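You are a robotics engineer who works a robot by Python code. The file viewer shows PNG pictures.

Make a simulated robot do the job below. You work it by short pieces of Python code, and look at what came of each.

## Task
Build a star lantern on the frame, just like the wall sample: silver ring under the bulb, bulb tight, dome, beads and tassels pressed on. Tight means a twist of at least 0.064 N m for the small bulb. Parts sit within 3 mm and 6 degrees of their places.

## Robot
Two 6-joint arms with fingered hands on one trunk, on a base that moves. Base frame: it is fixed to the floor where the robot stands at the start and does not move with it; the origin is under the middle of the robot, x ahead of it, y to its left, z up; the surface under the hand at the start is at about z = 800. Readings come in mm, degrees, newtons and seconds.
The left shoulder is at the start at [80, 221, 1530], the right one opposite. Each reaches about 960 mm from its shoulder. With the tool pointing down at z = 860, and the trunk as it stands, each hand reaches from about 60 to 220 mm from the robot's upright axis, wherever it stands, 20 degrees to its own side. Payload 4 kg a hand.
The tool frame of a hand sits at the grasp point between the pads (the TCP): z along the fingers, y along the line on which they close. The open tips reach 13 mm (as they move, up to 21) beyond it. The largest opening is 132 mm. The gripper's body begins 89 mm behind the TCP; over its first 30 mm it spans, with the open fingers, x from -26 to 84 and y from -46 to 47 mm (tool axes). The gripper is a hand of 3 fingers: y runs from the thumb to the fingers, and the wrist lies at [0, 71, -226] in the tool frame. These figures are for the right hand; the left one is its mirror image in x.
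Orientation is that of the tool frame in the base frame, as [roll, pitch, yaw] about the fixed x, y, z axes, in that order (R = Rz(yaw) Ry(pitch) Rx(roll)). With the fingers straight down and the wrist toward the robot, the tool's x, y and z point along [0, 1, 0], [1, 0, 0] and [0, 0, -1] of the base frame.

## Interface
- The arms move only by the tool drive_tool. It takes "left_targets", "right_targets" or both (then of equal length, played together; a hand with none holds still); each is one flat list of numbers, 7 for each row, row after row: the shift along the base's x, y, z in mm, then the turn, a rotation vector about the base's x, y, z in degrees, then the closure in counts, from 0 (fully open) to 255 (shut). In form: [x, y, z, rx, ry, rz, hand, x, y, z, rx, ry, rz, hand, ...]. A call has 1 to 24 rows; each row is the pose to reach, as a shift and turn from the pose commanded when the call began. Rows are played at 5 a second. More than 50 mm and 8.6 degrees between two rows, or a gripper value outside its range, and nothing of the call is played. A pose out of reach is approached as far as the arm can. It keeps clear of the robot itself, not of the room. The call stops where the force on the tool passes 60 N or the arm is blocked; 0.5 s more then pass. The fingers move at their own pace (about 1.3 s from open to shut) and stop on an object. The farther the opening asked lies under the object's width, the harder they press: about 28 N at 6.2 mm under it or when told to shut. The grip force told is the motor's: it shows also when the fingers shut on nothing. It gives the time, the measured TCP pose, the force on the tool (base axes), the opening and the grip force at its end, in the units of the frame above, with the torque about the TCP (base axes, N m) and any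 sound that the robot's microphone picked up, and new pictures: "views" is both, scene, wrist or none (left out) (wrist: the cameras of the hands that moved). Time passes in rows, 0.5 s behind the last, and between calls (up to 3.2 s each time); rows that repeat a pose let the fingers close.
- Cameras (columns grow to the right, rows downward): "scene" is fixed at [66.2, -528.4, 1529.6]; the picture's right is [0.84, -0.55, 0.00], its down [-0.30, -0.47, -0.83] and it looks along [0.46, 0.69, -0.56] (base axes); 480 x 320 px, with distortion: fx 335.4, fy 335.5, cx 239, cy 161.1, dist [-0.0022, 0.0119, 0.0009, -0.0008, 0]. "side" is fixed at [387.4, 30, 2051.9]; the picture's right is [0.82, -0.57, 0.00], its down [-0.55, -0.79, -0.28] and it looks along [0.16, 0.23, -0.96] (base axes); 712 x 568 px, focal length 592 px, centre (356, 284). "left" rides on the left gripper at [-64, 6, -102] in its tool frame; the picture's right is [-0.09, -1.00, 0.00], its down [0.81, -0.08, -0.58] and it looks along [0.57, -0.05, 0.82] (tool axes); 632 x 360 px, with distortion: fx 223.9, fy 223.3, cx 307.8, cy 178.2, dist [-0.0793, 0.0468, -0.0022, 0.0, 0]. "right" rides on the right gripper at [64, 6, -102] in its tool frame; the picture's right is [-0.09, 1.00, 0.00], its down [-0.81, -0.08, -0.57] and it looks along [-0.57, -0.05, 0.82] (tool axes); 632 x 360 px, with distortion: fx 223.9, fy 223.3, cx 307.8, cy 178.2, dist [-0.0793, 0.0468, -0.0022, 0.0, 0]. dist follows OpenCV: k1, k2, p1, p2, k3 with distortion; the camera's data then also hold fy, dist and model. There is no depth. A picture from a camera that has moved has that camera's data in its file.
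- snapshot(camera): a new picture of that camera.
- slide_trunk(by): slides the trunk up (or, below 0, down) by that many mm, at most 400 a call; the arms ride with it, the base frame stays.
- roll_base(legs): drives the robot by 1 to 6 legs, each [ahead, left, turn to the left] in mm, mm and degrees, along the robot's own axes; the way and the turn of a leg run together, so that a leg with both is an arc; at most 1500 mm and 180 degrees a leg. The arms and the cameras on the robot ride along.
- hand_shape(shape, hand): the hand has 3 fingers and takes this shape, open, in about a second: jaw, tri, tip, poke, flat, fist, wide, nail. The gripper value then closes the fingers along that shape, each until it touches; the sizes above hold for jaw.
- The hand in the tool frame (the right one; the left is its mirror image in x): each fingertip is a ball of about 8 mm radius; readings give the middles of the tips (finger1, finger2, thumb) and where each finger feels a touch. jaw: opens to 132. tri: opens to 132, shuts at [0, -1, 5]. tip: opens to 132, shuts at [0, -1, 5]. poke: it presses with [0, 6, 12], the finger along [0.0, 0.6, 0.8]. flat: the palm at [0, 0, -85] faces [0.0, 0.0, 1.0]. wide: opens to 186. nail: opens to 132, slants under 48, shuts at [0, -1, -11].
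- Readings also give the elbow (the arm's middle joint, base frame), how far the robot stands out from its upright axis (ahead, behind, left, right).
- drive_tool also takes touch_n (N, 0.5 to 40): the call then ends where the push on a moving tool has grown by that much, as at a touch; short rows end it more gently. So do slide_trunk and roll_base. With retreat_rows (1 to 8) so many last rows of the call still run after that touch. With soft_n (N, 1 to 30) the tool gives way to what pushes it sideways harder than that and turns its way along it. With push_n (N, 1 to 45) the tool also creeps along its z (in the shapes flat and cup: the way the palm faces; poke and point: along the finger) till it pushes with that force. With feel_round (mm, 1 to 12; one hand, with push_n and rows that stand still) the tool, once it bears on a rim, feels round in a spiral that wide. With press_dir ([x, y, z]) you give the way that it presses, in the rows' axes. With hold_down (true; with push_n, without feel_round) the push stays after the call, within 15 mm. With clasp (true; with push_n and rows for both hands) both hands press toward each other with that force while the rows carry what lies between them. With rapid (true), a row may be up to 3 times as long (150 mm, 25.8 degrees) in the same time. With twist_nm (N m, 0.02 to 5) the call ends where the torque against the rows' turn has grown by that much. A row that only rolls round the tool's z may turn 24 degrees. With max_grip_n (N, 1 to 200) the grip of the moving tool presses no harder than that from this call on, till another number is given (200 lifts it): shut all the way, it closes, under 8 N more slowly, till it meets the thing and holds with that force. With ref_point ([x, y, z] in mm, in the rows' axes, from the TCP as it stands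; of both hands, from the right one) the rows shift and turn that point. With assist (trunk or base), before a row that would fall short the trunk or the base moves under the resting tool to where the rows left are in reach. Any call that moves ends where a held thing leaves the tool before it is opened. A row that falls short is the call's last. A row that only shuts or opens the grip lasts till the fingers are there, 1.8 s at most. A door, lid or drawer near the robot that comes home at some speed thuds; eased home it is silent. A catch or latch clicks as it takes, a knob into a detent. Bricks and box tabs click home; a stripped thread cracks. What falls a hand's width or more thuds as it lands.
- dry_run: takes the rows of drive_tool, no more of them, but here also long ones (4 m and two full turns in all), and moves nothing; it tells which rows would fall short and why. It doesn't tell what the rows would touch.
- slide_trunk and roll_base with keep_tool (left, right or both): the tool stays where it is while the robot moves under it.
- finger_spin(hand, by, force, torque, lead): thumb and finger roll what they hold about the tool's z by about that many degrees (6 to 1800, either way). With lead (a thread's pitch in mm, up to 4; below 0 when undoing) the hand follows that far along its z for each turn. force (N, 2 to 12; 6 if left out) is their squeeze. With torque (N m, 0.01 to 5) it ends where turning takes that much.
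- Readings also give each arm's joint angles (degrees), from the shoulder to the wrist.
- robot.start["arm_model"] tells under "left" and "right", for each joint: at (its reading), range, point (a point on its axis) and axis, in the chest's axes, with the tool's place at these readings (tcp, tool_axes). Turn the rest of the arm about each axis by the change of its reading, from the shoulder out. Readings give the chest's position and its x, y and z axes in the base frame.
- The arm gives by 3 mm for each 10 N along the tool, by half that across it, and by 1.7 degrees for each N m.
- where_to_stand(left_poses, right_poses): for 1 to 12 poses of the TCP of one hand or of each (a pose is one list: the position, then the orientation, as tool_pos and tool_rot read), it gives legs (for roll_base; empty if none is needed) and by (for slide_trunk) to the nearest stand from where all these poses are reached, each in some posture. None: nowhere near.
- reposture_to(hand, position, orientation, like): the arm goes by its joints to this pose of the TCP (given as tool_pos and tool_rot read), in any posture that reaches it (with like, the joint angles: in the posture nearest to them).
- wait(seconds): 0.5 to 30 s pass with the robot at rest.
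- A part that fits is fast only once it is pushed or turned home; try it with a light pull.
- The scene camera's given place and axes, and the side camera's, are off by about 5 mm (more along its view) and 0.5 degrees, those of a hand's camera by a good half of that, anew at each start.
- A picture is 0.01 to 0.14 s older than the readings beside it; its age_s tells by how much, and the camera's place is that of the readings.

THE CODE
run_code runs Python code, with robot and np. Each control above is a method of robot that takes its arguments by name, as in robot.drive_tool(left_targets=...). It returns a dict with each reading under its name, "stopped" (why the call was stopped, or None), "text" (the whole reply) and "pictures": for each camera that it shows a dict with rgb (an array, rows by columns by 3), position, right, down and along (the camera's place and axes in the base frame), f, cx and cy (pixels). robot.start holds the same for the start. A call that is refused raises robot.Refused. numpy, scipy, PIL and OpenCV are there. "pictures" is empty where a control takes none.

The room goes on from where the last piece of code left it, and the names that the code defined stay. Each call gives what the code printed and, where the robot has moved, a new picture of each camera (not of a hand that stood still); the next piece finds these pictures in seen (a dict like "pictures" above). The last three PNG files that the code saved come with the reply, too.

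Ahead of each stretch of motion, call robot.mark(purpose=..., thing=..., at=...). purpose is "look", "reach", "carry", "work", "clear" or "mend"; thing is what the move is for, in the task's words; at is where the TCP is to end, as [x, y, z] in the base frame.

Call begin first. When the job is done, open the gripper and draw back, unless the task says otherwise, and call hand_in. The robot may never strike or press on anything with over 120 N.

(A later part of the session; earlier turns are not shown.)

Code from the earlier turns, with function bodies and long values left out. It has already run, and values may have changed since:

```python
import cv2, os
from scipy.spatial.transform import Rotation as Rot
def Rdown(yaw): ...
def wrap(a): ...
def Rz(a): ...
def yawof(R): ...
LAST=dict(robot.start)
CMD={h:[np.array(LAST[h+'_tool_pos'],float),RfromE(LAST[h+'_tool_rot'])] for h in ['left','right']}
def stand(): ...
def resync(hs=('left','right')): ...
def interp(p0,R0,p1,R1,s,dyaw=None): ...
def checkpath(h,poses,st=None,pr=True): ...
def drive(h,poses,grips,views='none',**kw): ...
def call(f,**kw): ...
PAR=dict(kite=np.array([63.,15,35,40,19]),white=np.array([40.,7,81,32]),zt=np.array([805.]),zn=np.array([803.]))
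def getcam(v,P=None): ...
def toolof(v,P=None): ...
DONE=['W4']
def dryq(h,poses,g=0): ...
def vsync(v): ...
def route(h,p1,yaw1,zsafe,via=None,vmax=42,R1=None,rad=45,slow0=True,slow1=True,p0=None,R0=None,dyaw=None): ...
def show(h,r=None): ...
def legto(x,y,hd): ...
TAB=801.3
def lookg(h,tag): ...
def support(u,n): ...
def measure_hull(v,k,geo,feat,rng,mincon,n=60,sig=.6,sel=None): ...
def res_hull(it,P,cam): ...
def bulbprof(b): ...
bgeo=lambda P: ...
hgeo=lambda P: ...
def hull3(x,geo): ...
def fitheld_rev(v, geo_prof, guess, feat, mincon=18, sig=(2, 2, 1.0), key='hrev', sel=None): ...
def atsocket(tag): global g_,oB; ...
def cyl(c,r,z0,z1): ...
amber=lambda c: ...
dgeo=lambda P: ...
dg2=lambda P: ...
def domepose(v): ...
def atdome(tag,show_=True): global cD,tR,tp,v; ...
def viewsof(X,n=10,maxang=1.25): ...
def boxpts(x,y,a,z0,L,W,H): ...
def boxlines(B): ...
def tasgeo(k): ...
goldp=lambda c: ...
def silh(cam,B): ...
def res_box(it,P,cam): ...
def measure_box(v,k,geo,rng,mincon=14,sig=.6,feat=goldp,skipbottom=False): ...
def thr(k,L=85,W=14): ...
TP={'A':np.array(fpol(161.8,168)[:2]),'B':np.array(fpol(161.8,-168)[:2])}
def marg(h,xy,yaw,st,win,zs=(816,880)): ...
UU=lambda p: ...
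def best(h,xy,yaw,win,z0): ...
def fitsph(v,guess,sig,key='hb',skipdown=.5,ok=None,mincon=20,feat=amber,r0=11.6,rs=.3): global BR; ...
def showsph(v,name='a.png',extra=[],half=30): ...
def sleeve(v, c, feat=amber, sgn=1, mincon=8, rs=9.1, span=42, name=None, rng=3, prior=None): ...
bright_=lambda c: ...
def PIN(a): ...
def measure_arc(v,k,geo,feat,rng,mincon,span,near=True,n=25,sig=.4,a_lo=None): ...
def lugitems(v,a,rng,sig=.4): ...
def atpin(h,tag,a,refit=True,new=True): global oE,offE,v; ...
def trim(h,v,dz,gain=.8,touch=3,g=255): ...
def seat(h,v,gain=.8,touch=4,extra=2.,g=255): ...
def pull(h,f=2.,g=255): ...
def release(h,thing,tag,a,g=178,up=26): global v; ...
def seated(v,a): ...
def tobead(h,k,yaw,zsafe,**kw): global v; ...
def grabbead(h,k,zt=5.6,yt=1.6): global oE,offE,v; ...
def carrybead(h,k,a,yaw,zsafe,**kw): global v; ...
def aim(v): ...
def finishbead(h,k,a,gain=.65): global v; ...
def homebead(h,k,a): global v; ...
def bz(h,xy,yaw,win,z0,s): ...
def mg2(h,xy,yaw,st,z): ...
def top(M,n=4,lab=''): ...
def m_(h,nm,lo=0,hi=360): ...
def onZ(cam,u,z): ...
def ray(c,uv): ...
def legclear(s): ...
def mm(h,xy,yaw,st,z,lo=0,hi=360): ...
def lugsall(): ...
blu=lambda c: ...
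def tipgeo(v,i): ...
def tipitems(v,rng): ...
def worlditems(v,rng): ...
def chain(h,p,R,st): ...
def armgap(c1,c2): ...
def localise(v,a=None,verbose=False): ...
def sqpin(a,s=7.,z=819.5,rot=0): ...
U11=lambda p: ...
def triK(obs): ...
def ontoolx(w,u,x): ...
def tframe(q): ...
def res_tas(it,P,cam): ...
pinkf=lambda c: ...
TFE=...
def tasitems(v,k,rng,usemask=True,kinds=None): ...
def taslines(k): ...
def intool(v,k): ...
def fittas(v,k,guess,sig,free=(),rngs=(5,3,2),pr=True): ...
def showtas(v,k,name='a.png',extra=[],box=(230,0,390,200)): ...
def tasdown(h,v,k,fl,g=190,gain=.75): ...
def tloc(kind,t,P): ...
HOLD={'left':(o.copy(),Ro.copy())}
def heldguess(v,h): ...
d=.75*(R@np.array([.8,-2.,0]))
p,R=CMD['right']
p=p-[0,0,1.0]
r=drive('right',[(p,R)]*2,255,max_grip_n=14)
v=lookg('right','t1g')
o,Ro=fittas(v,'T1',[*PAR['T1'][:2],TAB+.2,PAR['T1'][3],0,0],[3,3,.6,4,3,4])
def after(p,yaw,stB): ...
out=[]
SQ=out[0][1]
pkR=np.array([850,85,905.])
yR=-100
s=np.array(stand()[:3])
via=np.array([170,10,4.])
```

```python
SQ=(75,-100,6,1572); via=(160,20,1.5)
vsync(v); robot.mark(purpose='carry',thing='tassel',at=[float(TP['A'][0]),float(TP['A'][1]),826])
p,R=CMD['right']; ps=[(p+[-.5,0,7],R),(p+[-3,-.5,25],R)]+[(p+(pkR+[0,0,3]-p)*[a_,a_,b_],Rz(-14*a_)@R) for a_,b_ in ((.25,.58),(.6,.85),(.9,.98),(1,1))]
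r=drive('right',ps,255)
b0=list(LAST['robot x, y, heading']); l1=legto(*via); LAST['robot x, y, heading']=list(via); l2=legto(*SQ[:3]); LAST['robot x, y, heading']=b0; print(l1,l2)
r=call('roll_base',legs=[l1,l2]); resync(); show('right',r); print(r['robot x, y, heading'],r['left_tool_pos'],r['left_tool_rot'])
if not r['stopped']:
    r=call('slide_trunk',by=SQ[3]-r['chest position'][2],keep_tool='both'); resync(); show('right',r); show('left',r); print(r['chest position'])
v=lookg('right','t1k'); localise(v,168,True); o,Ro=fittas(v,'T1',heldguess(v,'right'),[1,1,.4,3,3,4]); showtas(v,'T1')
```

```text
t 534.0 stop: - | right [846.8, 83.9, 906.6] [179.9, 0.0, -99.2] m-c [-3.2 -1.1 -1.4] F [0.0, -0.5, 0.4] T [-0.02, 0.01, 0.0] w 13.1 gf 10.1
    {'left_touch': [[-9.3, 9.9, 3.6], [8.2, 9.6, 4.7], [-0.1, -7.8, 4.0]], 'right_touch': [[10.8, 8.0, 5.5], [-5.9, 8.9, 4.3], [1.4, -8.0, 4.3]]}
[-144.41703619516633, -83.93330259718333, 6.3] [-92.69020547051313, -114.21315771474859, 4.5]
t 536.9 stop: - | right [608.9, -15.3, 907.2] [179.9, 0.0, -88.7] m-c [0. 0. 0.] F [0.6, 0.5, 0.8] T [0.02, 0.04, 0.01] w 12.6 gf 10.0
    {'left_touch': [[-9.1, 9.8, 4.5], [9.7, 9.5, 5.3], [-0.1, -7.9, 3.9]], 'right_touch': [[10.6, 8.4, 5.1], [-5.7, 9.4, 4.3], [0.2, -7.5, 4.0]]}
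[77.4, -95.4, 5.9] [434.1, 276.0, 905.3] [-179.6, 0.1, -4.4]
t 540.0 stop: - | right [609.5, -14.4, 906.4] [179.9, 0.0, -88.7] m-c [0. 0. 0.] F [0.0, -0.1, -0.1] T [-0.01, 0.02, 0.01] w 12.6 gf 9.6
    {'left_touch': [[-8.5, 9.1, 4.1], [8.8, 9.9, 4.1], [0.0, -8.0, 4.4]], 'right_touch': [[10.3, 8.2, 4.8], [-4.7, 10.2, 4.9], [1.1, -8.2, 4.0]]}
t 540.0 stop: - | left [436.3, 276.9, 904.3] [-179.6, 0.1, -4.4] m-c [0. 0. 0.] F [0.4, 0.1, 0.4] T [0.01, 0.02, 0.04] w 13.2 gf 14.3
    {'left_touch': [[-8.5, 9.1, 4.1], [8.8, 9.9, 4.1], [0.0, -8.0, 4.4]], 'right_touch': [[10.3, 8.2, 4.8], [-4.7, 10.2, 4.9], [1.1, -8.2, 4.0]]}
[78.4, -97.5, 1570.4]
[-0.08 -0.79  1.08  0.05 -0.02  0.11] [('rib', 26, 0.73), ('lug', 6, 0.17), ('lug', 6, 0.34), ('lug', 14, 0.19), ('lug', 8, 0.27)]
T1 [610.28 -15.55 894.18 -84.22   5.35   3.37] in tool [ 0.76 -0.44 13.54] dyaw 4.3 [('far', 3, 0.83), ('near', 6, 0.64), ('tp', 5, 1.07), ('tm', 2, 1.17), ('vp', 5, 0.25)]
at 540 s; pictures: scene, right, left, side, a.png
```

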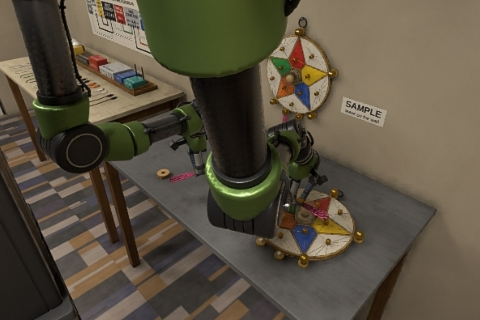

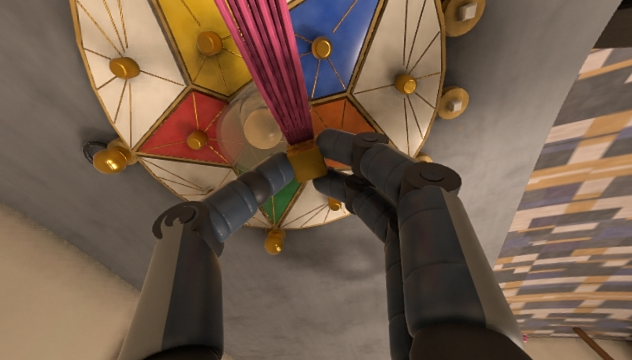

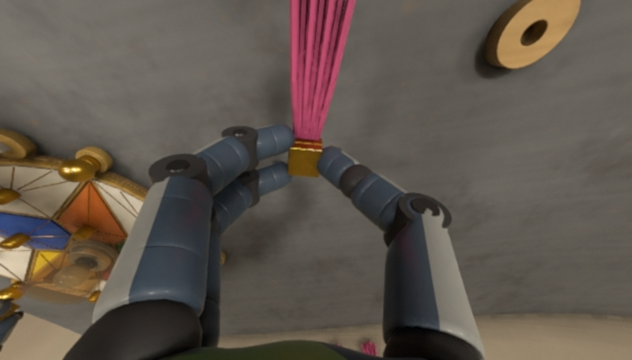

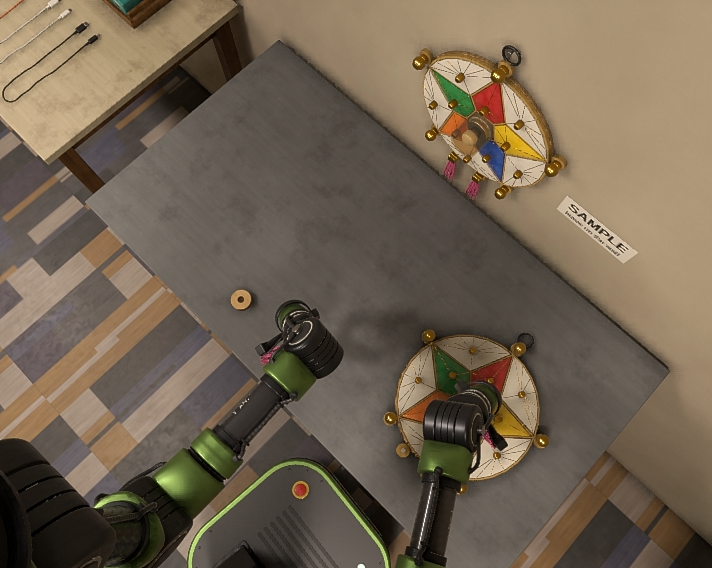

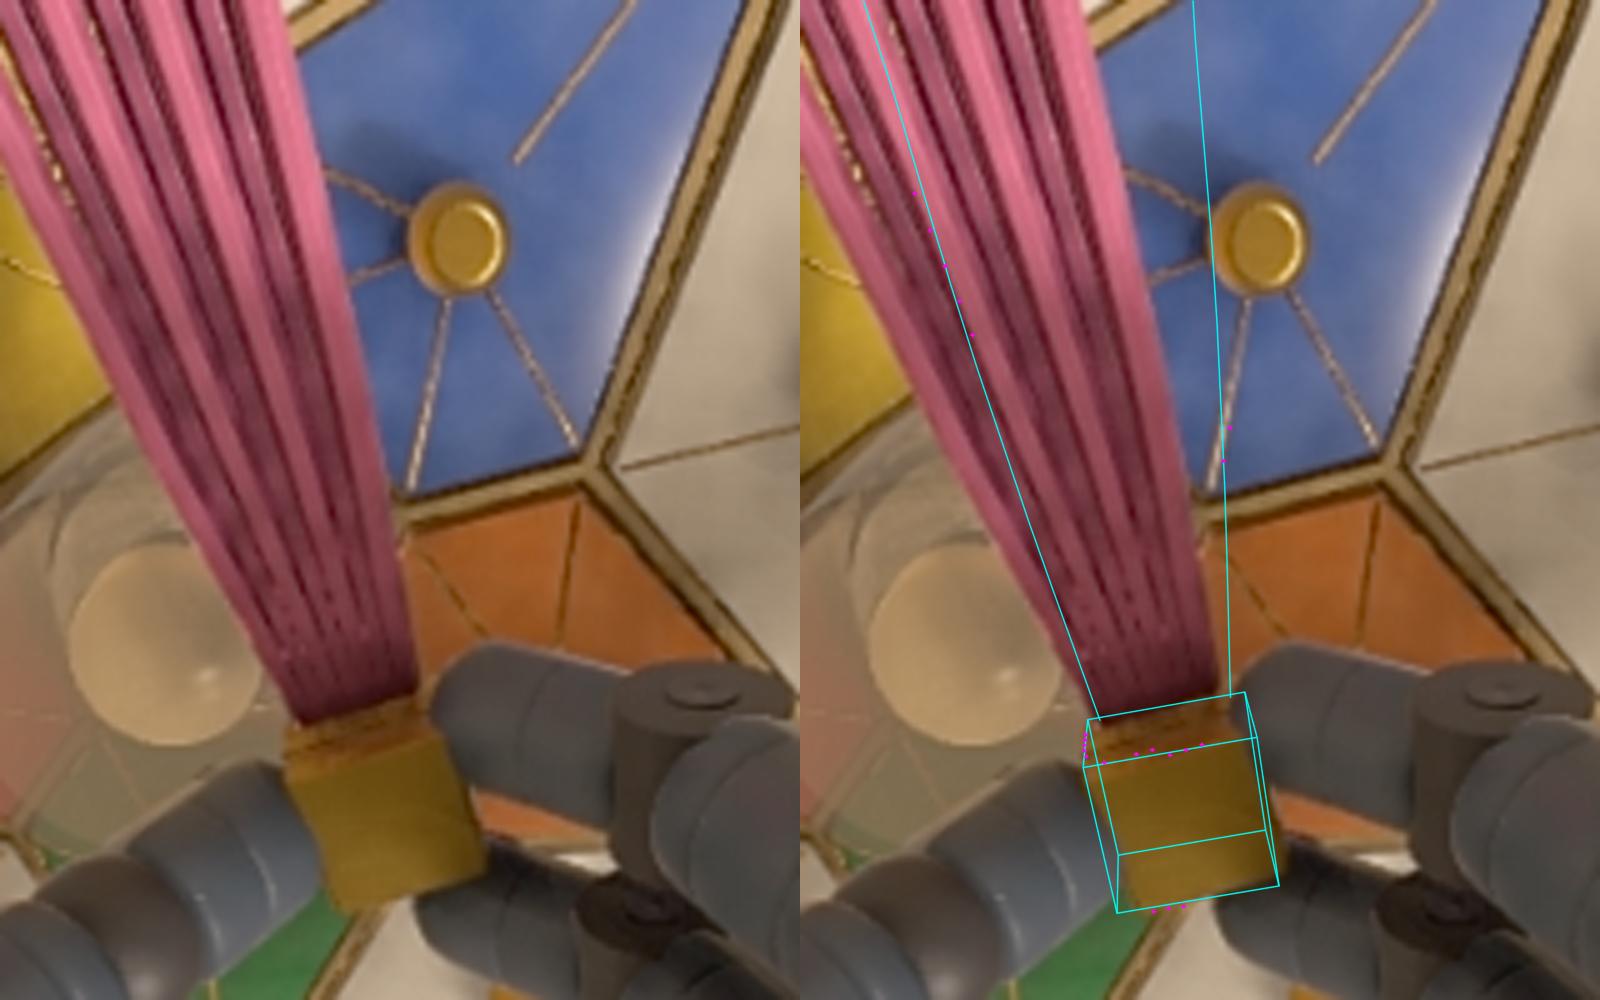

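```python
pinkf=lambda c:c[...,0]-c[...,1]
pink2=lambda c:np.minimum(c[...,0]-c[...,1],4*(c[...,2]-c[...,1])+10)
TFE['tp']=(pink2,12,np.arange(16,76,3.)); TFE['tm']=(pink2,12,np.arange(16,76,3.))
def yawscan(v,k,g,lo=-6,hi=26):
    cam=getcam(v); f=np.clip(pink2(v['rgb'].astype(float)),0,30); best=[]
    for d in np.arange(lo,hi,1.):
        q=np.array(g,float); q[3]+=d; c,R=tframe(q); S,W_=np.meshgrid(np.arange(20,66,3.),np.linspace(-1.35,1.35,19)); w=np.interp(S,[10,30,50,70,90],PAR['tsh'][3:8])
        u=cam.proj(c+np.c_[S.ravel(),(W_*w).ravel(),np.full(S.size,5)]@R.T); val=f[np.clip(np.round(u[:,1]).astype(int),0,359),np.clip(np.round(u[:,0]).astype(int),0,631)]
        best.append(((val*np.where(np.abs(W_.ravel())<1,1,-1)).sum(),d))
    return max(best)[1]
def refit(v,h,k,sig=(1,1,.4,3,3,4)):
    g=heldguess(v,h); g[3]+=yawscan(v,k,g,-12,20); o,Ro=fittas(v,k,g,sig,rngs=(4,3,2)); HOLD[h]=(o.copy(),Ro.copy()); return o,Ro
o,Ro=refit(v,'right','T1'); showtas(v,'T1',box=(190,0,350,200))
st=stand()
for d in (13,18,23): print(d,[round(mm('right',TP['A'],191.08-d,st,z,150)) for z in (826,850,900)])
```

```text
T1 [609.56 -16.68 894.01 -76.43   0.39   4.47] in tool [ 1.88  0.3  13.71] dyaw 12.1 [('far', 3, 0.54), ('near', 4, 0.42), ('sp', 2, 0.55), ('tp', 20, 0.19), ('tm', 18, 0.29), ('vp', 4, 0.14)]
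13 [19, 13, 3]
18 [18, 12, 2]
23 [17, 11, 1]
at 540 s; pictures: a.png
```

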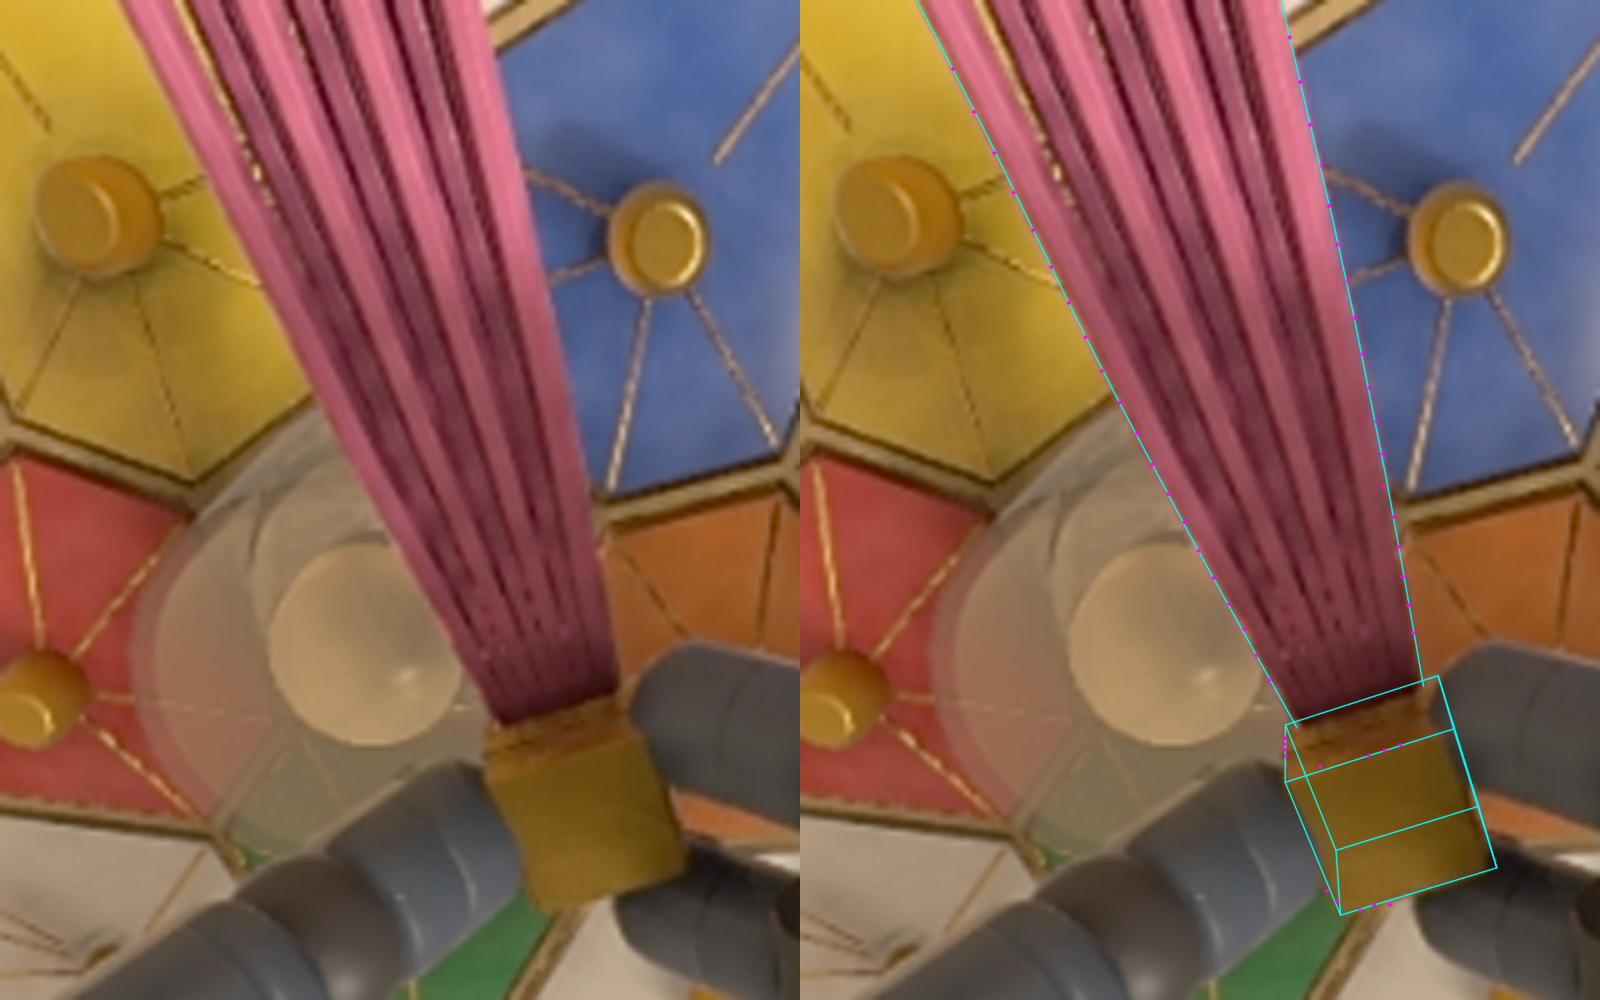

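```python
TDIR=PAR['frame'][2]+180
def tastarget(h,P_,zb,dy=0,level=.7):
    o,Ro=HOLD[h]; Rt=Rz(TDIR-dy)@Ro.T; R0=Rdown(yawof(Rt)); R=Rot.from_rotvec(level*Rot.from_matrix(Rt@R0.T).as_rotvec()).as_matrix()@R0
    return np.r_[P_,zb]-R@o,R
def attas(h,k,tag,a,new=True,box=None):
    global v
    if new: v=lookg(h,tag)
    # keep the tassel itself out of the landmark search
    m0=v['mask'].copy(); rgb=v['rgb'].astype(float); v['mask']=m0|cv2.dilate((pink2(rgb)>25).astype(np.uint8),np.ones((5,5),np.uint8))
    c,R=tframe(heldguess(v,h)); u=getcam(v).proj(boxpts(0,0,0,0,20,20,14)@R.T+c); cv2.fillConvexPoly(v['mask'],cv2.convexHull(np.round(u).astype(np.int32)),1)
    localise(v,a,True); v['mask']=m0
    refit(v,h,k); q=PAR[k]; v['err']=q[:3]-np.r_[PIN(a),811.4]; v['dy']=float(wrap(q[3]-TDIR))
    print('head - lug',np.round(v['err'],2),'yaw err',round(v['dy'],1),'pitch, roll',np.round(q[4:],1),'tool',np.round(toolof(v)[0],1),'touch',LAST.get(h+'_touch'))
    showtas(v,k,extra=cyl(PIN(a),13.8,811.4,0)[:1]+boxlines(sqpin(a)),box=box or ((190,0,370,200) if h=='right' else (230,0,410,200))); return v
vsync(v); ph,R=tastarget('right',TP['A'],828,dy=3); print(ph,yawof(R))
ps=route('right',ph,None,None,via=[[560,-14,888],[ph[0]+8,ph[1],868]],R1=R,rad=14,vmax=44)
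print(len(ps),[ (np.round(p_).tolist(),round(yawof(R_))) for p_,R_ in ps]); checkpath('right',ps); print(dryq('right',ps,255))
cl=chain('left',*CMD['left'],stand()); print([round(armgap(chain('right',p_,R_,stand()),cl)) for p_,R_ in ps])
```

```text
[481.73812494 -14.13956751 841.64159013] 176.02190561552845
14 [([600.0, -15.0, 904.0], -96), ([590.0, -14.0, 900.0], -103), ([580.0, -14.0, 896.0], -111), ([570.0, -14.0, 892.0], -118), ([561.0, -14.0, 889.0], -125), ([551.0, -14.0, 886.0], -133), ([541.0, -14.0, 883.0], -140), ([531.0, -14.0, 880.0], -147), ([521.0, -14.0, 877.0], -155), ([511.0, -14.0, 874.0], -162), ([501.0, -14.0, 870.0], -169), ([491.0, -14.0, 863.0], -177), ([484.0, -14.0, 850.0], 178), ([482.0, -14.0, 842.0], 176)]
margins [51, 53, 49, 44, 39, 35, 30, 26, 22, 19, 16, 14, 14, 16]
(True, 'every row is in reach')
[125, 113, 103, 94, 86, 79, 74, 69, 66, 64, 64, 64, 68, 71]
at 540 s; pictures: scene, side
```

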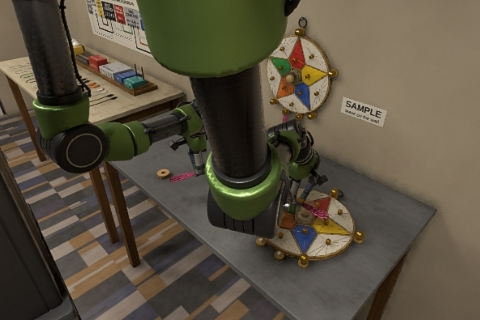

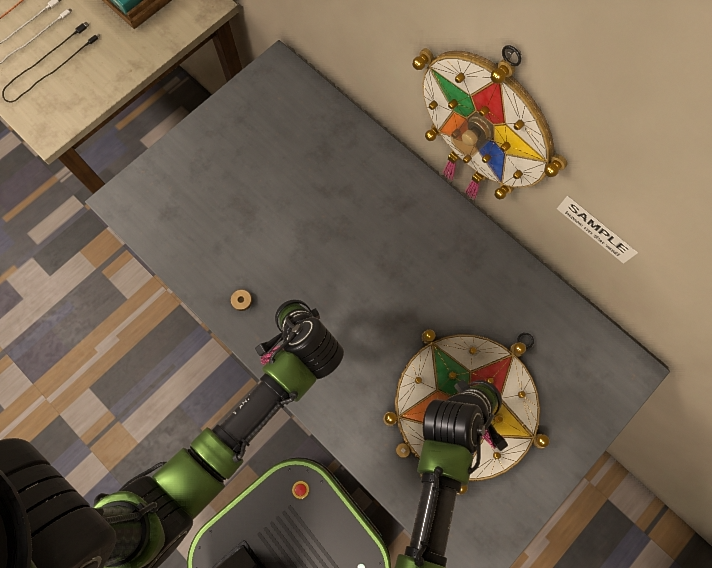

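```python
robot.mark(purpose='carry',thing='tassel',at=[float(ph[0]),float(ph[1]),826])
r=drive('right',ps,255)
v=attas('right','T1','t1p',168)
```

```text
t 543.2 stop: - | right [480.3, -13.5, 840.6] [177.4, -0.9, 176.0] m-c [-1.4  0.6 -1. ] F [0.7, -0.2, -0.3] T [-0.02, -0.01, -0.03] w 12.6 gf 10.1
    {'left_touch': [[-8.2, 10.7, 4.2], [8.9, 9.4, 4.9], [-0.3, -8.6, 3.9]], 'right_touch': [[10.4, 8.0, 4.5], [-4.9, 8.8, 5.3], [2.2, -8.6, 4.2]]}
[ 0.13 -1.    0.95 -0.1   0.01  0.1 ] [('rib', 7, 0.55), ('lugt', 18, 0.48), ('lugb', 11, 0.08), ('lugb', 7, 0.18), ('lugt', 23, 0.31), ('lugb', 17, 0.04)]
T1 [ 478.78  -12.64  827.69 -171.11    1.15   -0.77] in tool [ 1.48  0.73 13.79] dyaw 12.8 [('far', 3, 0.09), ('near', 7, 0.21), ('sp', 3, 0.21), ('tp', 20, 0.23), ('tm', 18, 0.25), ('vp', 3, 1.31)]
head - lug [-0.94  0.32 16.29] yaw err -2.2 pitch, roll [ 1.1 -0.8] tool [480.4 -14.1 841.4] touch [[10.4, 8.0, 4.5], [-4.9, 8.8, 5.3], [2.2, -8.6, 4.2]]
at 543 s; pictures: scene, right, side, a.png
```

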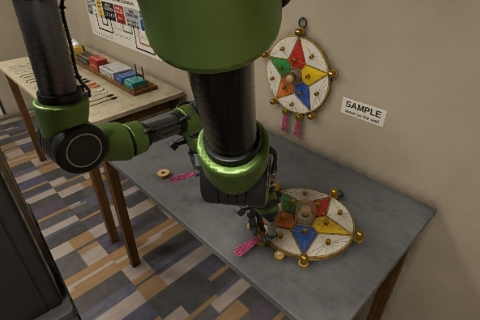

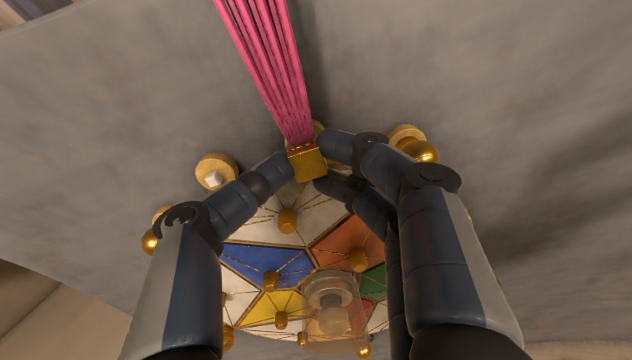

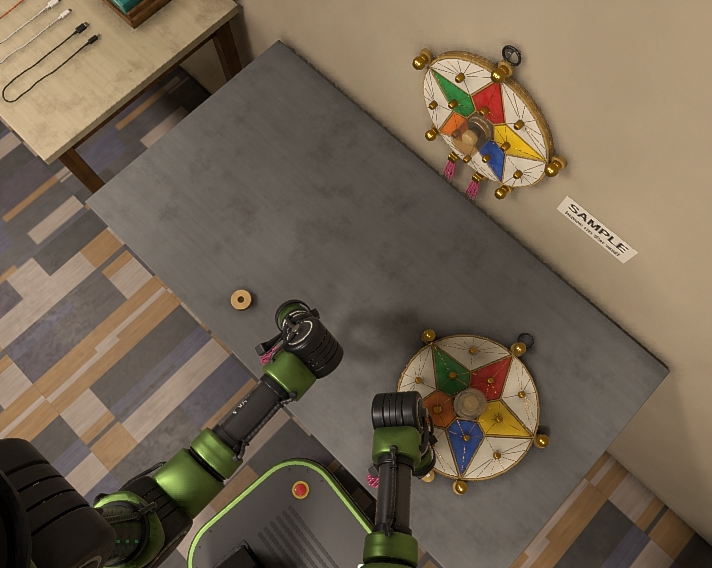

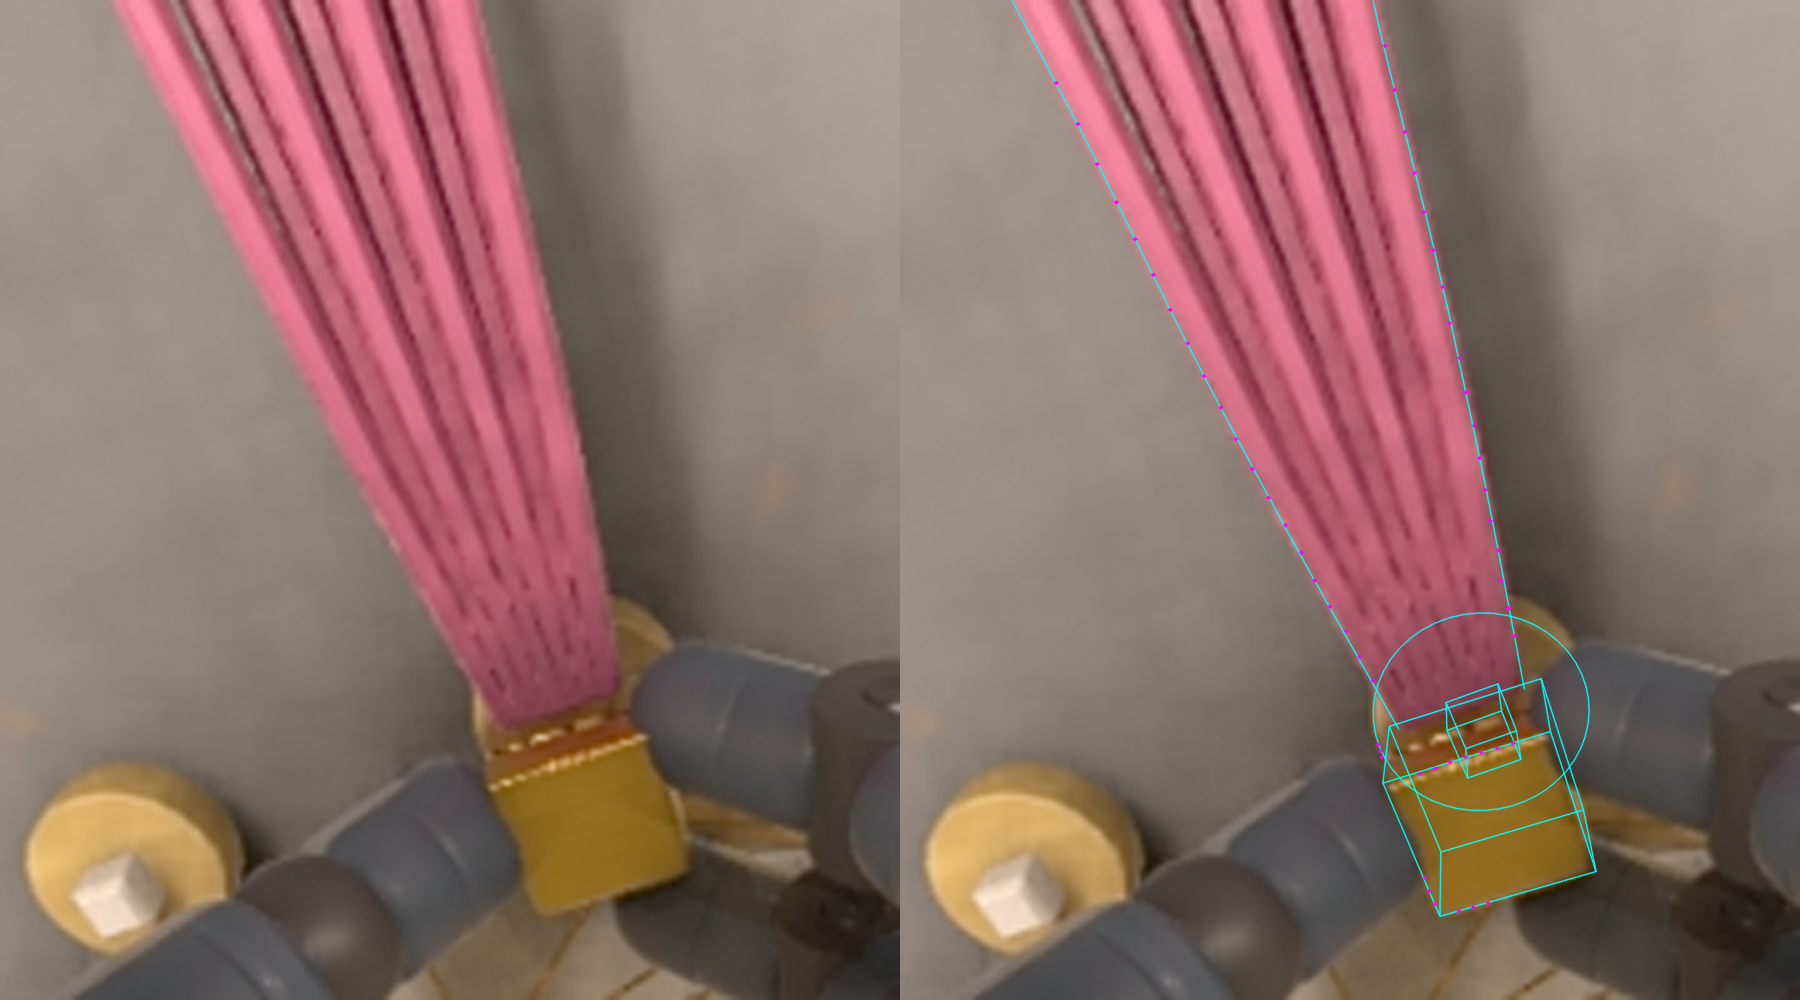

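```python
satg=lambda c:100*(c[...,1]-c[...,2])/(c[...,1]+15)
for k_ in ('far','sp','sm'): TFE[k_]=(satg,14,TFE[k_][2])
def ttrim(h,v,dz,gain=.8,touch=3,n=3,lev=0.):
    vsync(v); p,R=CMD[h]; q=PAR['T1' if h=='right' else 'T2']; c=q[:3]; d=np.r_[-gain*v['err'][:2],0]
    Rl=Rot.from_rotvec(lev*Rot.from_matrix(Rz(q[3])@tframe(q)[1].T).as_rotvec()).as_matrix(); Rc=Rz(-v['dy'])@Rl
    p1=c+Rc@(p-c)+d; R1=Rc@R
    return drive(h,[(p1+[0,0,dz*b_],R1) for b_ in (np.arange(1,n+1)/n)],255,touch_n=touch)
v=attas('right','T1','t1p',168,new=False)
r=ttrim('right',v,-(v['err'][2]-11))
v=attas('right','T1','t1s',168)
```

```text
[ 0.15 -1.02  0.95 -0.1   0.01  0.11] [('rib', 7, 0.55), ('lugt', 18, 0.48), ('lugb', 11, 0.08), ('lugt', 5, 0.39), ('lugb', 7, 0.18), ('lugt', 23, 0.31), ('lugb', 17, 0.04)]
T1 [ 478.65  -12.56  827.45 -171.12    0.44   -2.09] in tool [ 1.64  0.8  14.03] dyaw 12.7 [('far', 2, 0.26), ('near', 7, 0.28), ('sp', 2, 0.58), ('sm', 2, 0.06), ('tp', 20, 0.19), ('tm', 18, 0.25), ('vp', 2, 0.98)]
head - lug [-1.07  0.4  16.05] yaw err -2.2 pitch, roll [ 0.4 -2.1] tool [480.4 -14.1 841.4] touch [[10.4, 8.0, 4.5], [-4.9, 8.8, 5.3], [2.2, -8.6, 4.2]]
t 544.3 stop: - | right [481.0, -12.9, 834.8] [176.9, -0.6, 178.2] m-c [-0.3  1.5 -1.5] F [-0.3, 0.2, 0.3] T [-0.01, -0.01, -0.01] w 11.8 gf 9.9
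    {'left_touch': [[-8.9, 9.5, 4.3], [9.5, 10.2, 5.1], [-0.8, -7.1, 3.9]], 'right_touch': [[10.6, 7.6, 5.3], [-4.3, 8.6, 4.7], [1.1, -8.1, 3.2]]}
[ 0.23 -0.87  1.24 -0.05  0.02  0.02] [('rib', 6, 0.6), ('lugt', 15, 0.57), ('lugb', 10, 0.08), ('lugt', 5, 0.25), ('lugb', 7, 0.24), ('lugt', 24, 0.25), ('lugb', 19, 0.06)]
T1 [ 480.    -12.57  821.54 -168.43    0.54   -0.52] in tool [ 1.45  0.66 14.34] dyaw 13.4 [('far', 2, 0.81), ('near', 6, 0.17), ('sp', 2, 0.46), ('tp', 20, 0.22), ('tm', 18, 0.19)]
head - lug [ 0.28  0.39 10.14] yaw err 0.5 pitch, roll [ 0.5 -0.5] tool [481.6 -14.  835.8] touch [[10.6, 7.6, 5.3], [-4.3, 8.6, 4.7], [1.1, -8.1, 3.2]]
at 544 s; pictures: scene, right, side, a.png
```

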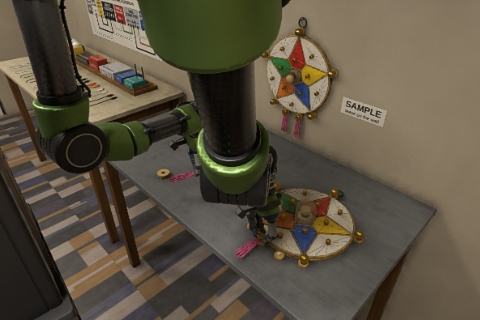

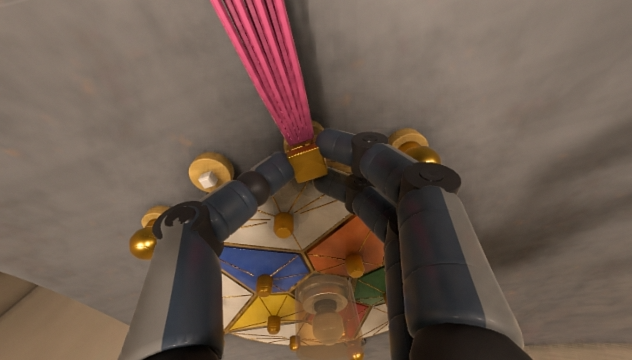

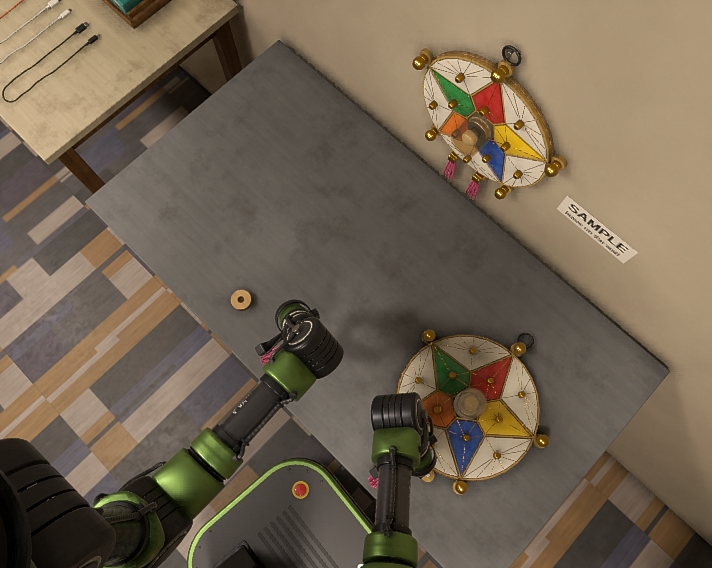

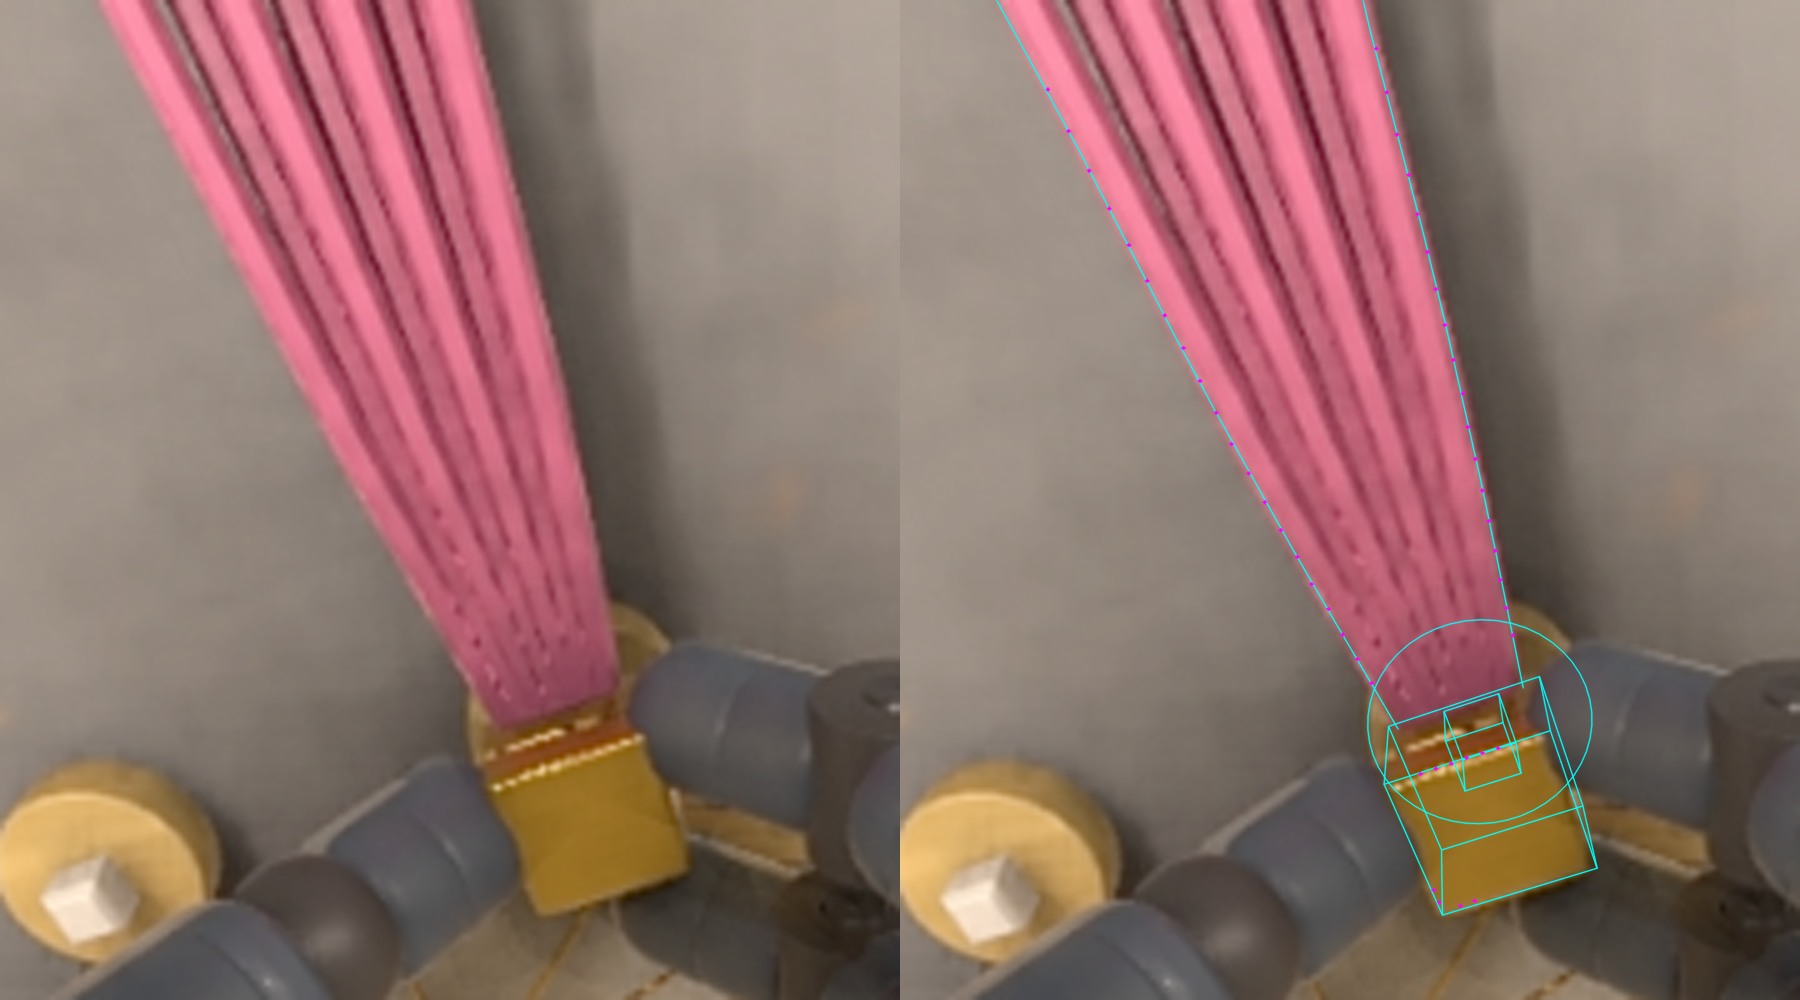

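```python
robot.mark(purpose='work',thing='tassel',at=[481.4,-14.3,826])
r=seat('right',v,gain=.8,touch=3.5,extra=1.5)
v=attas('right','T1','t1t',168)
```

```text
t 546.7 stop: stopped in row 10 (right hand): the force on the tool changed by as mu | right [481.9, -13.0, 829.1] [176.8, -0.6, 178.0] m-c [0. 0. 0.] F [-0.7, 1.4, -0.1] T [-0.01, -0.05, -0.01] w 10.9 gf 14.3
    {'left_touch': [[-9.4, 9.6, 3.9], [9.6, 10.4, 5.0], [-0.2, -7.9, 4.3]], 'right_touch': [[9.1, 7.7, 4.9], [-5.4, 8.1, 5.6], [1.6, -7.8, 3.9]]}
[ 0.29 -1.37  1.26 -0.12  0.02  0.08] [('rib', 7, 0.52), ('lugt', 15, 0.21), ('lugb', 9, 0.08), ('lugb', 6, 0.18), ('lugt', 23, 0.31), ('lugb', 19, 0.08)]
T1 [ 480.87  -12.87  815.85 -168.07    1.96   -0.47] in tool [ 1.15  1.15 14.39] dyaw 13.8 [('far', 3, 0.89), ('near', 6, 0.12), ('tp', 20, 0.25), ('tm', 18, 0.31)]
head - lug [1.15 0.09 4.45] yaw err 0.8 pitch, roll [ 2.  -0.5] tool [482.1 -14.8 830.1] touch [[9.1, 7.7, 4.9], [-5.4, 8.1, 5.6], [1.6, -7.8, 3.9]]
at 547 s; pictures: scene, right, side, a.png
```

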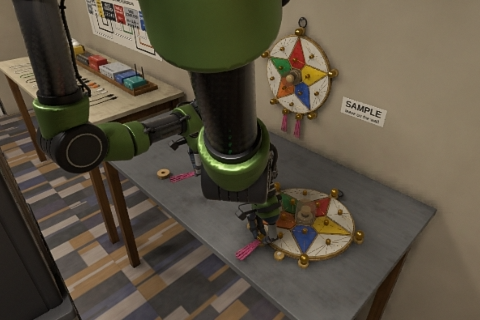

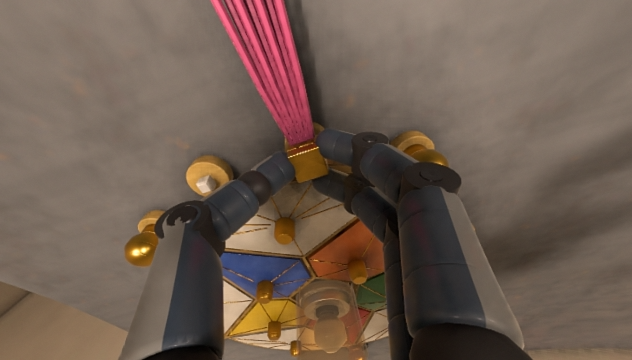

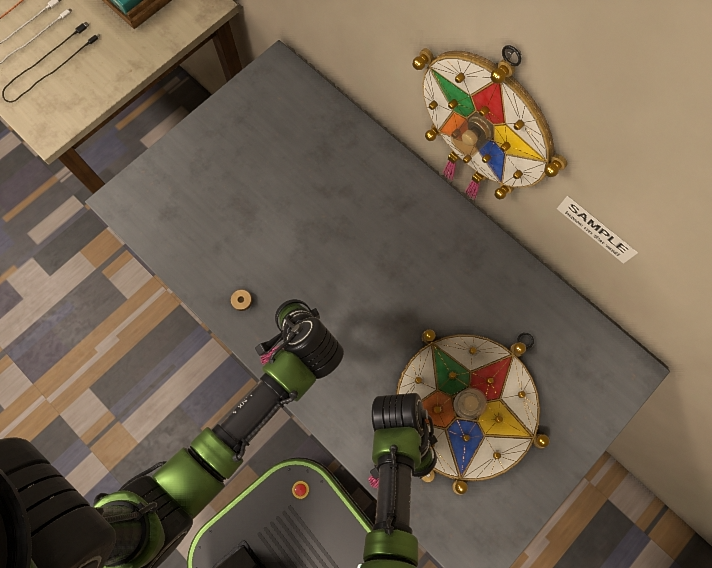

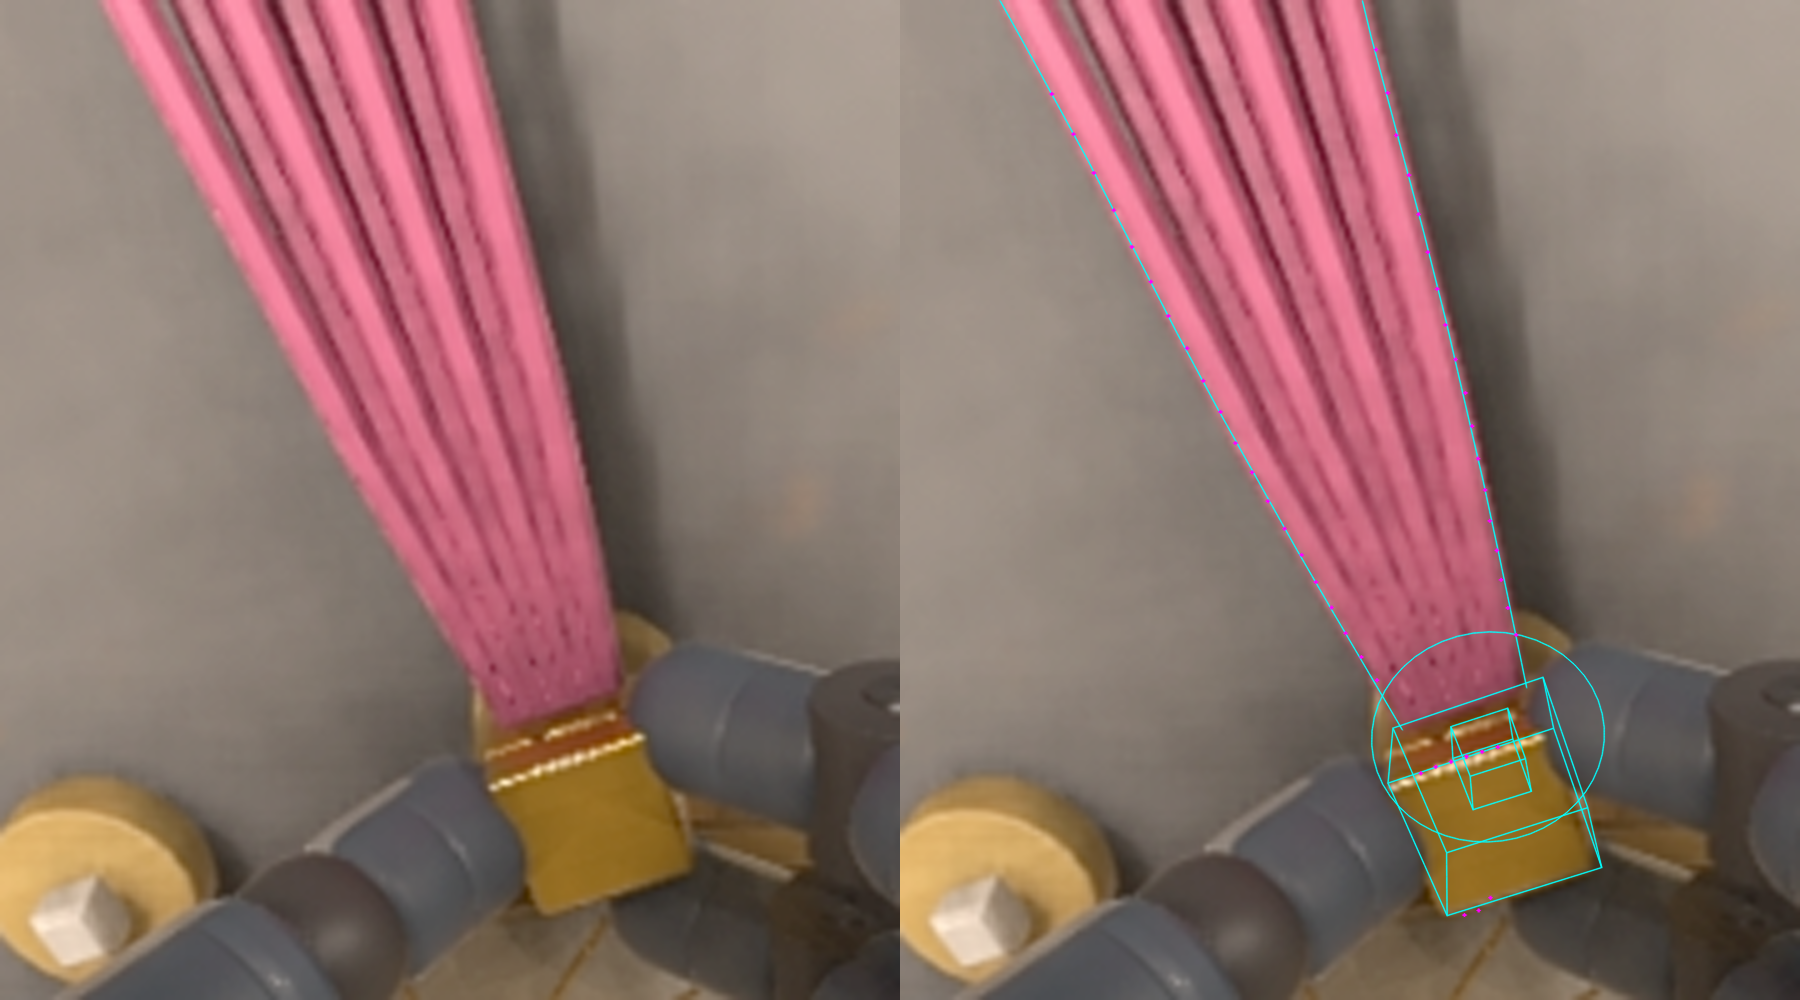

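```python
vsync(v); p,R=CMD['right']; R1=Rdown(TDIR); p1=np.r_[TP['A'],p[2]+.3]-R1@np.array([-.4,.6,0])
robot.mark(purpose='mend',thing='tassel',at=[float(x) for x in p1]); print(p,p1)
pu=p+[0,0,.8]
ps=[(p,R),(pu,R)]+[interp(pu,R,p1,R1,s_) for s_ in (.4,.8,1)]
r=drive('right',ps,200)
v=lookg('right','t1o')
def onpin(v,k,a,zb=3.,sig=(.3,.3,2,2,3,3)):
    m0=v['mask'].copy(); rgb=v['rgb'].astype(float); v['mask']=m0|cv2.dilate((pink2(rgb)>25).astype(np.uint8),np.ones((5,5),np.uint8))
    g=np.r_[PIN(a),811.4+zb,TDIR,0,0]; c,R=tframe(g); u=getcam(v).proj(boxpts(0,0,0,0,20,20,14)@R.T+c); cv2.fillConvexPoly(v['mask'],cv2.convexHull(np.round(u).astype(np.int32)),1)
    localise(v,a,True); v['mask']=m0
    o,Ro=fittas(v,k,g,sig); print('head - lug',np.round(PAR[k][:3]-np.r_[PIN(a),811.4],2),'yaw err',round(float(wrap(PAR[k][3]-TDIR)),1),'pitch, roll',np.round(PAR[k][4:],1),'tool',np.round(toolof(v)[0],1))
    showtas(v,k,extra=cyl(PIN(a),13.8,811.4,0)[:1],box=(220,0,400,200)); return o,Ro
o,Ro=onpin(v,'T1',168)
```

```text
[482.13135589 -14.84786431 830.14590621] [479.44237236 -13.62561386 830.44590621]
t 548.9 stop: - | right [479.0, -13.6, 829.1] [-179.9, -0.5, -169.1] m-c [-0.4  0.  -1.3] F [-0.5, 0.0, -0.6] T [-0.01, 0.0, -0.02] w 29.6 gf 0.1
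    {'left_touch': [[-9.0, 10.2, 5.5], [8.3, 10.4, 5.1], [0.0, -7.4, 4.1]]}
[ 0.35 -1.24  1.31 -0.05 -0.01 -0.05] [('rib', 14, 0.79), ('lug', 8, 0.14), ('lugt', 30, 0.22), ('lugb', 25, 0.15)]
T1 [480.32 -12.83 814.48 191.06   6.65   0.75] in tool [-0.72  1.19 15.84] dyaw 0.1 [('far', 9, 0.32), ('near', 8, 0.29), ('sp', 5, 0.52), ('sm', 9, 0.92), ('tp', 20, 0.26), ('tm', 19, 0.33), ('vm', 2, 0.64)]
head - lug [0.6  0.13 3.08] yaw err -0.0 pitch, roll [6.7 0.8] tool [480.  -14.1 830.3]
at 549 s; pictures: scene, right, side, a.png
```

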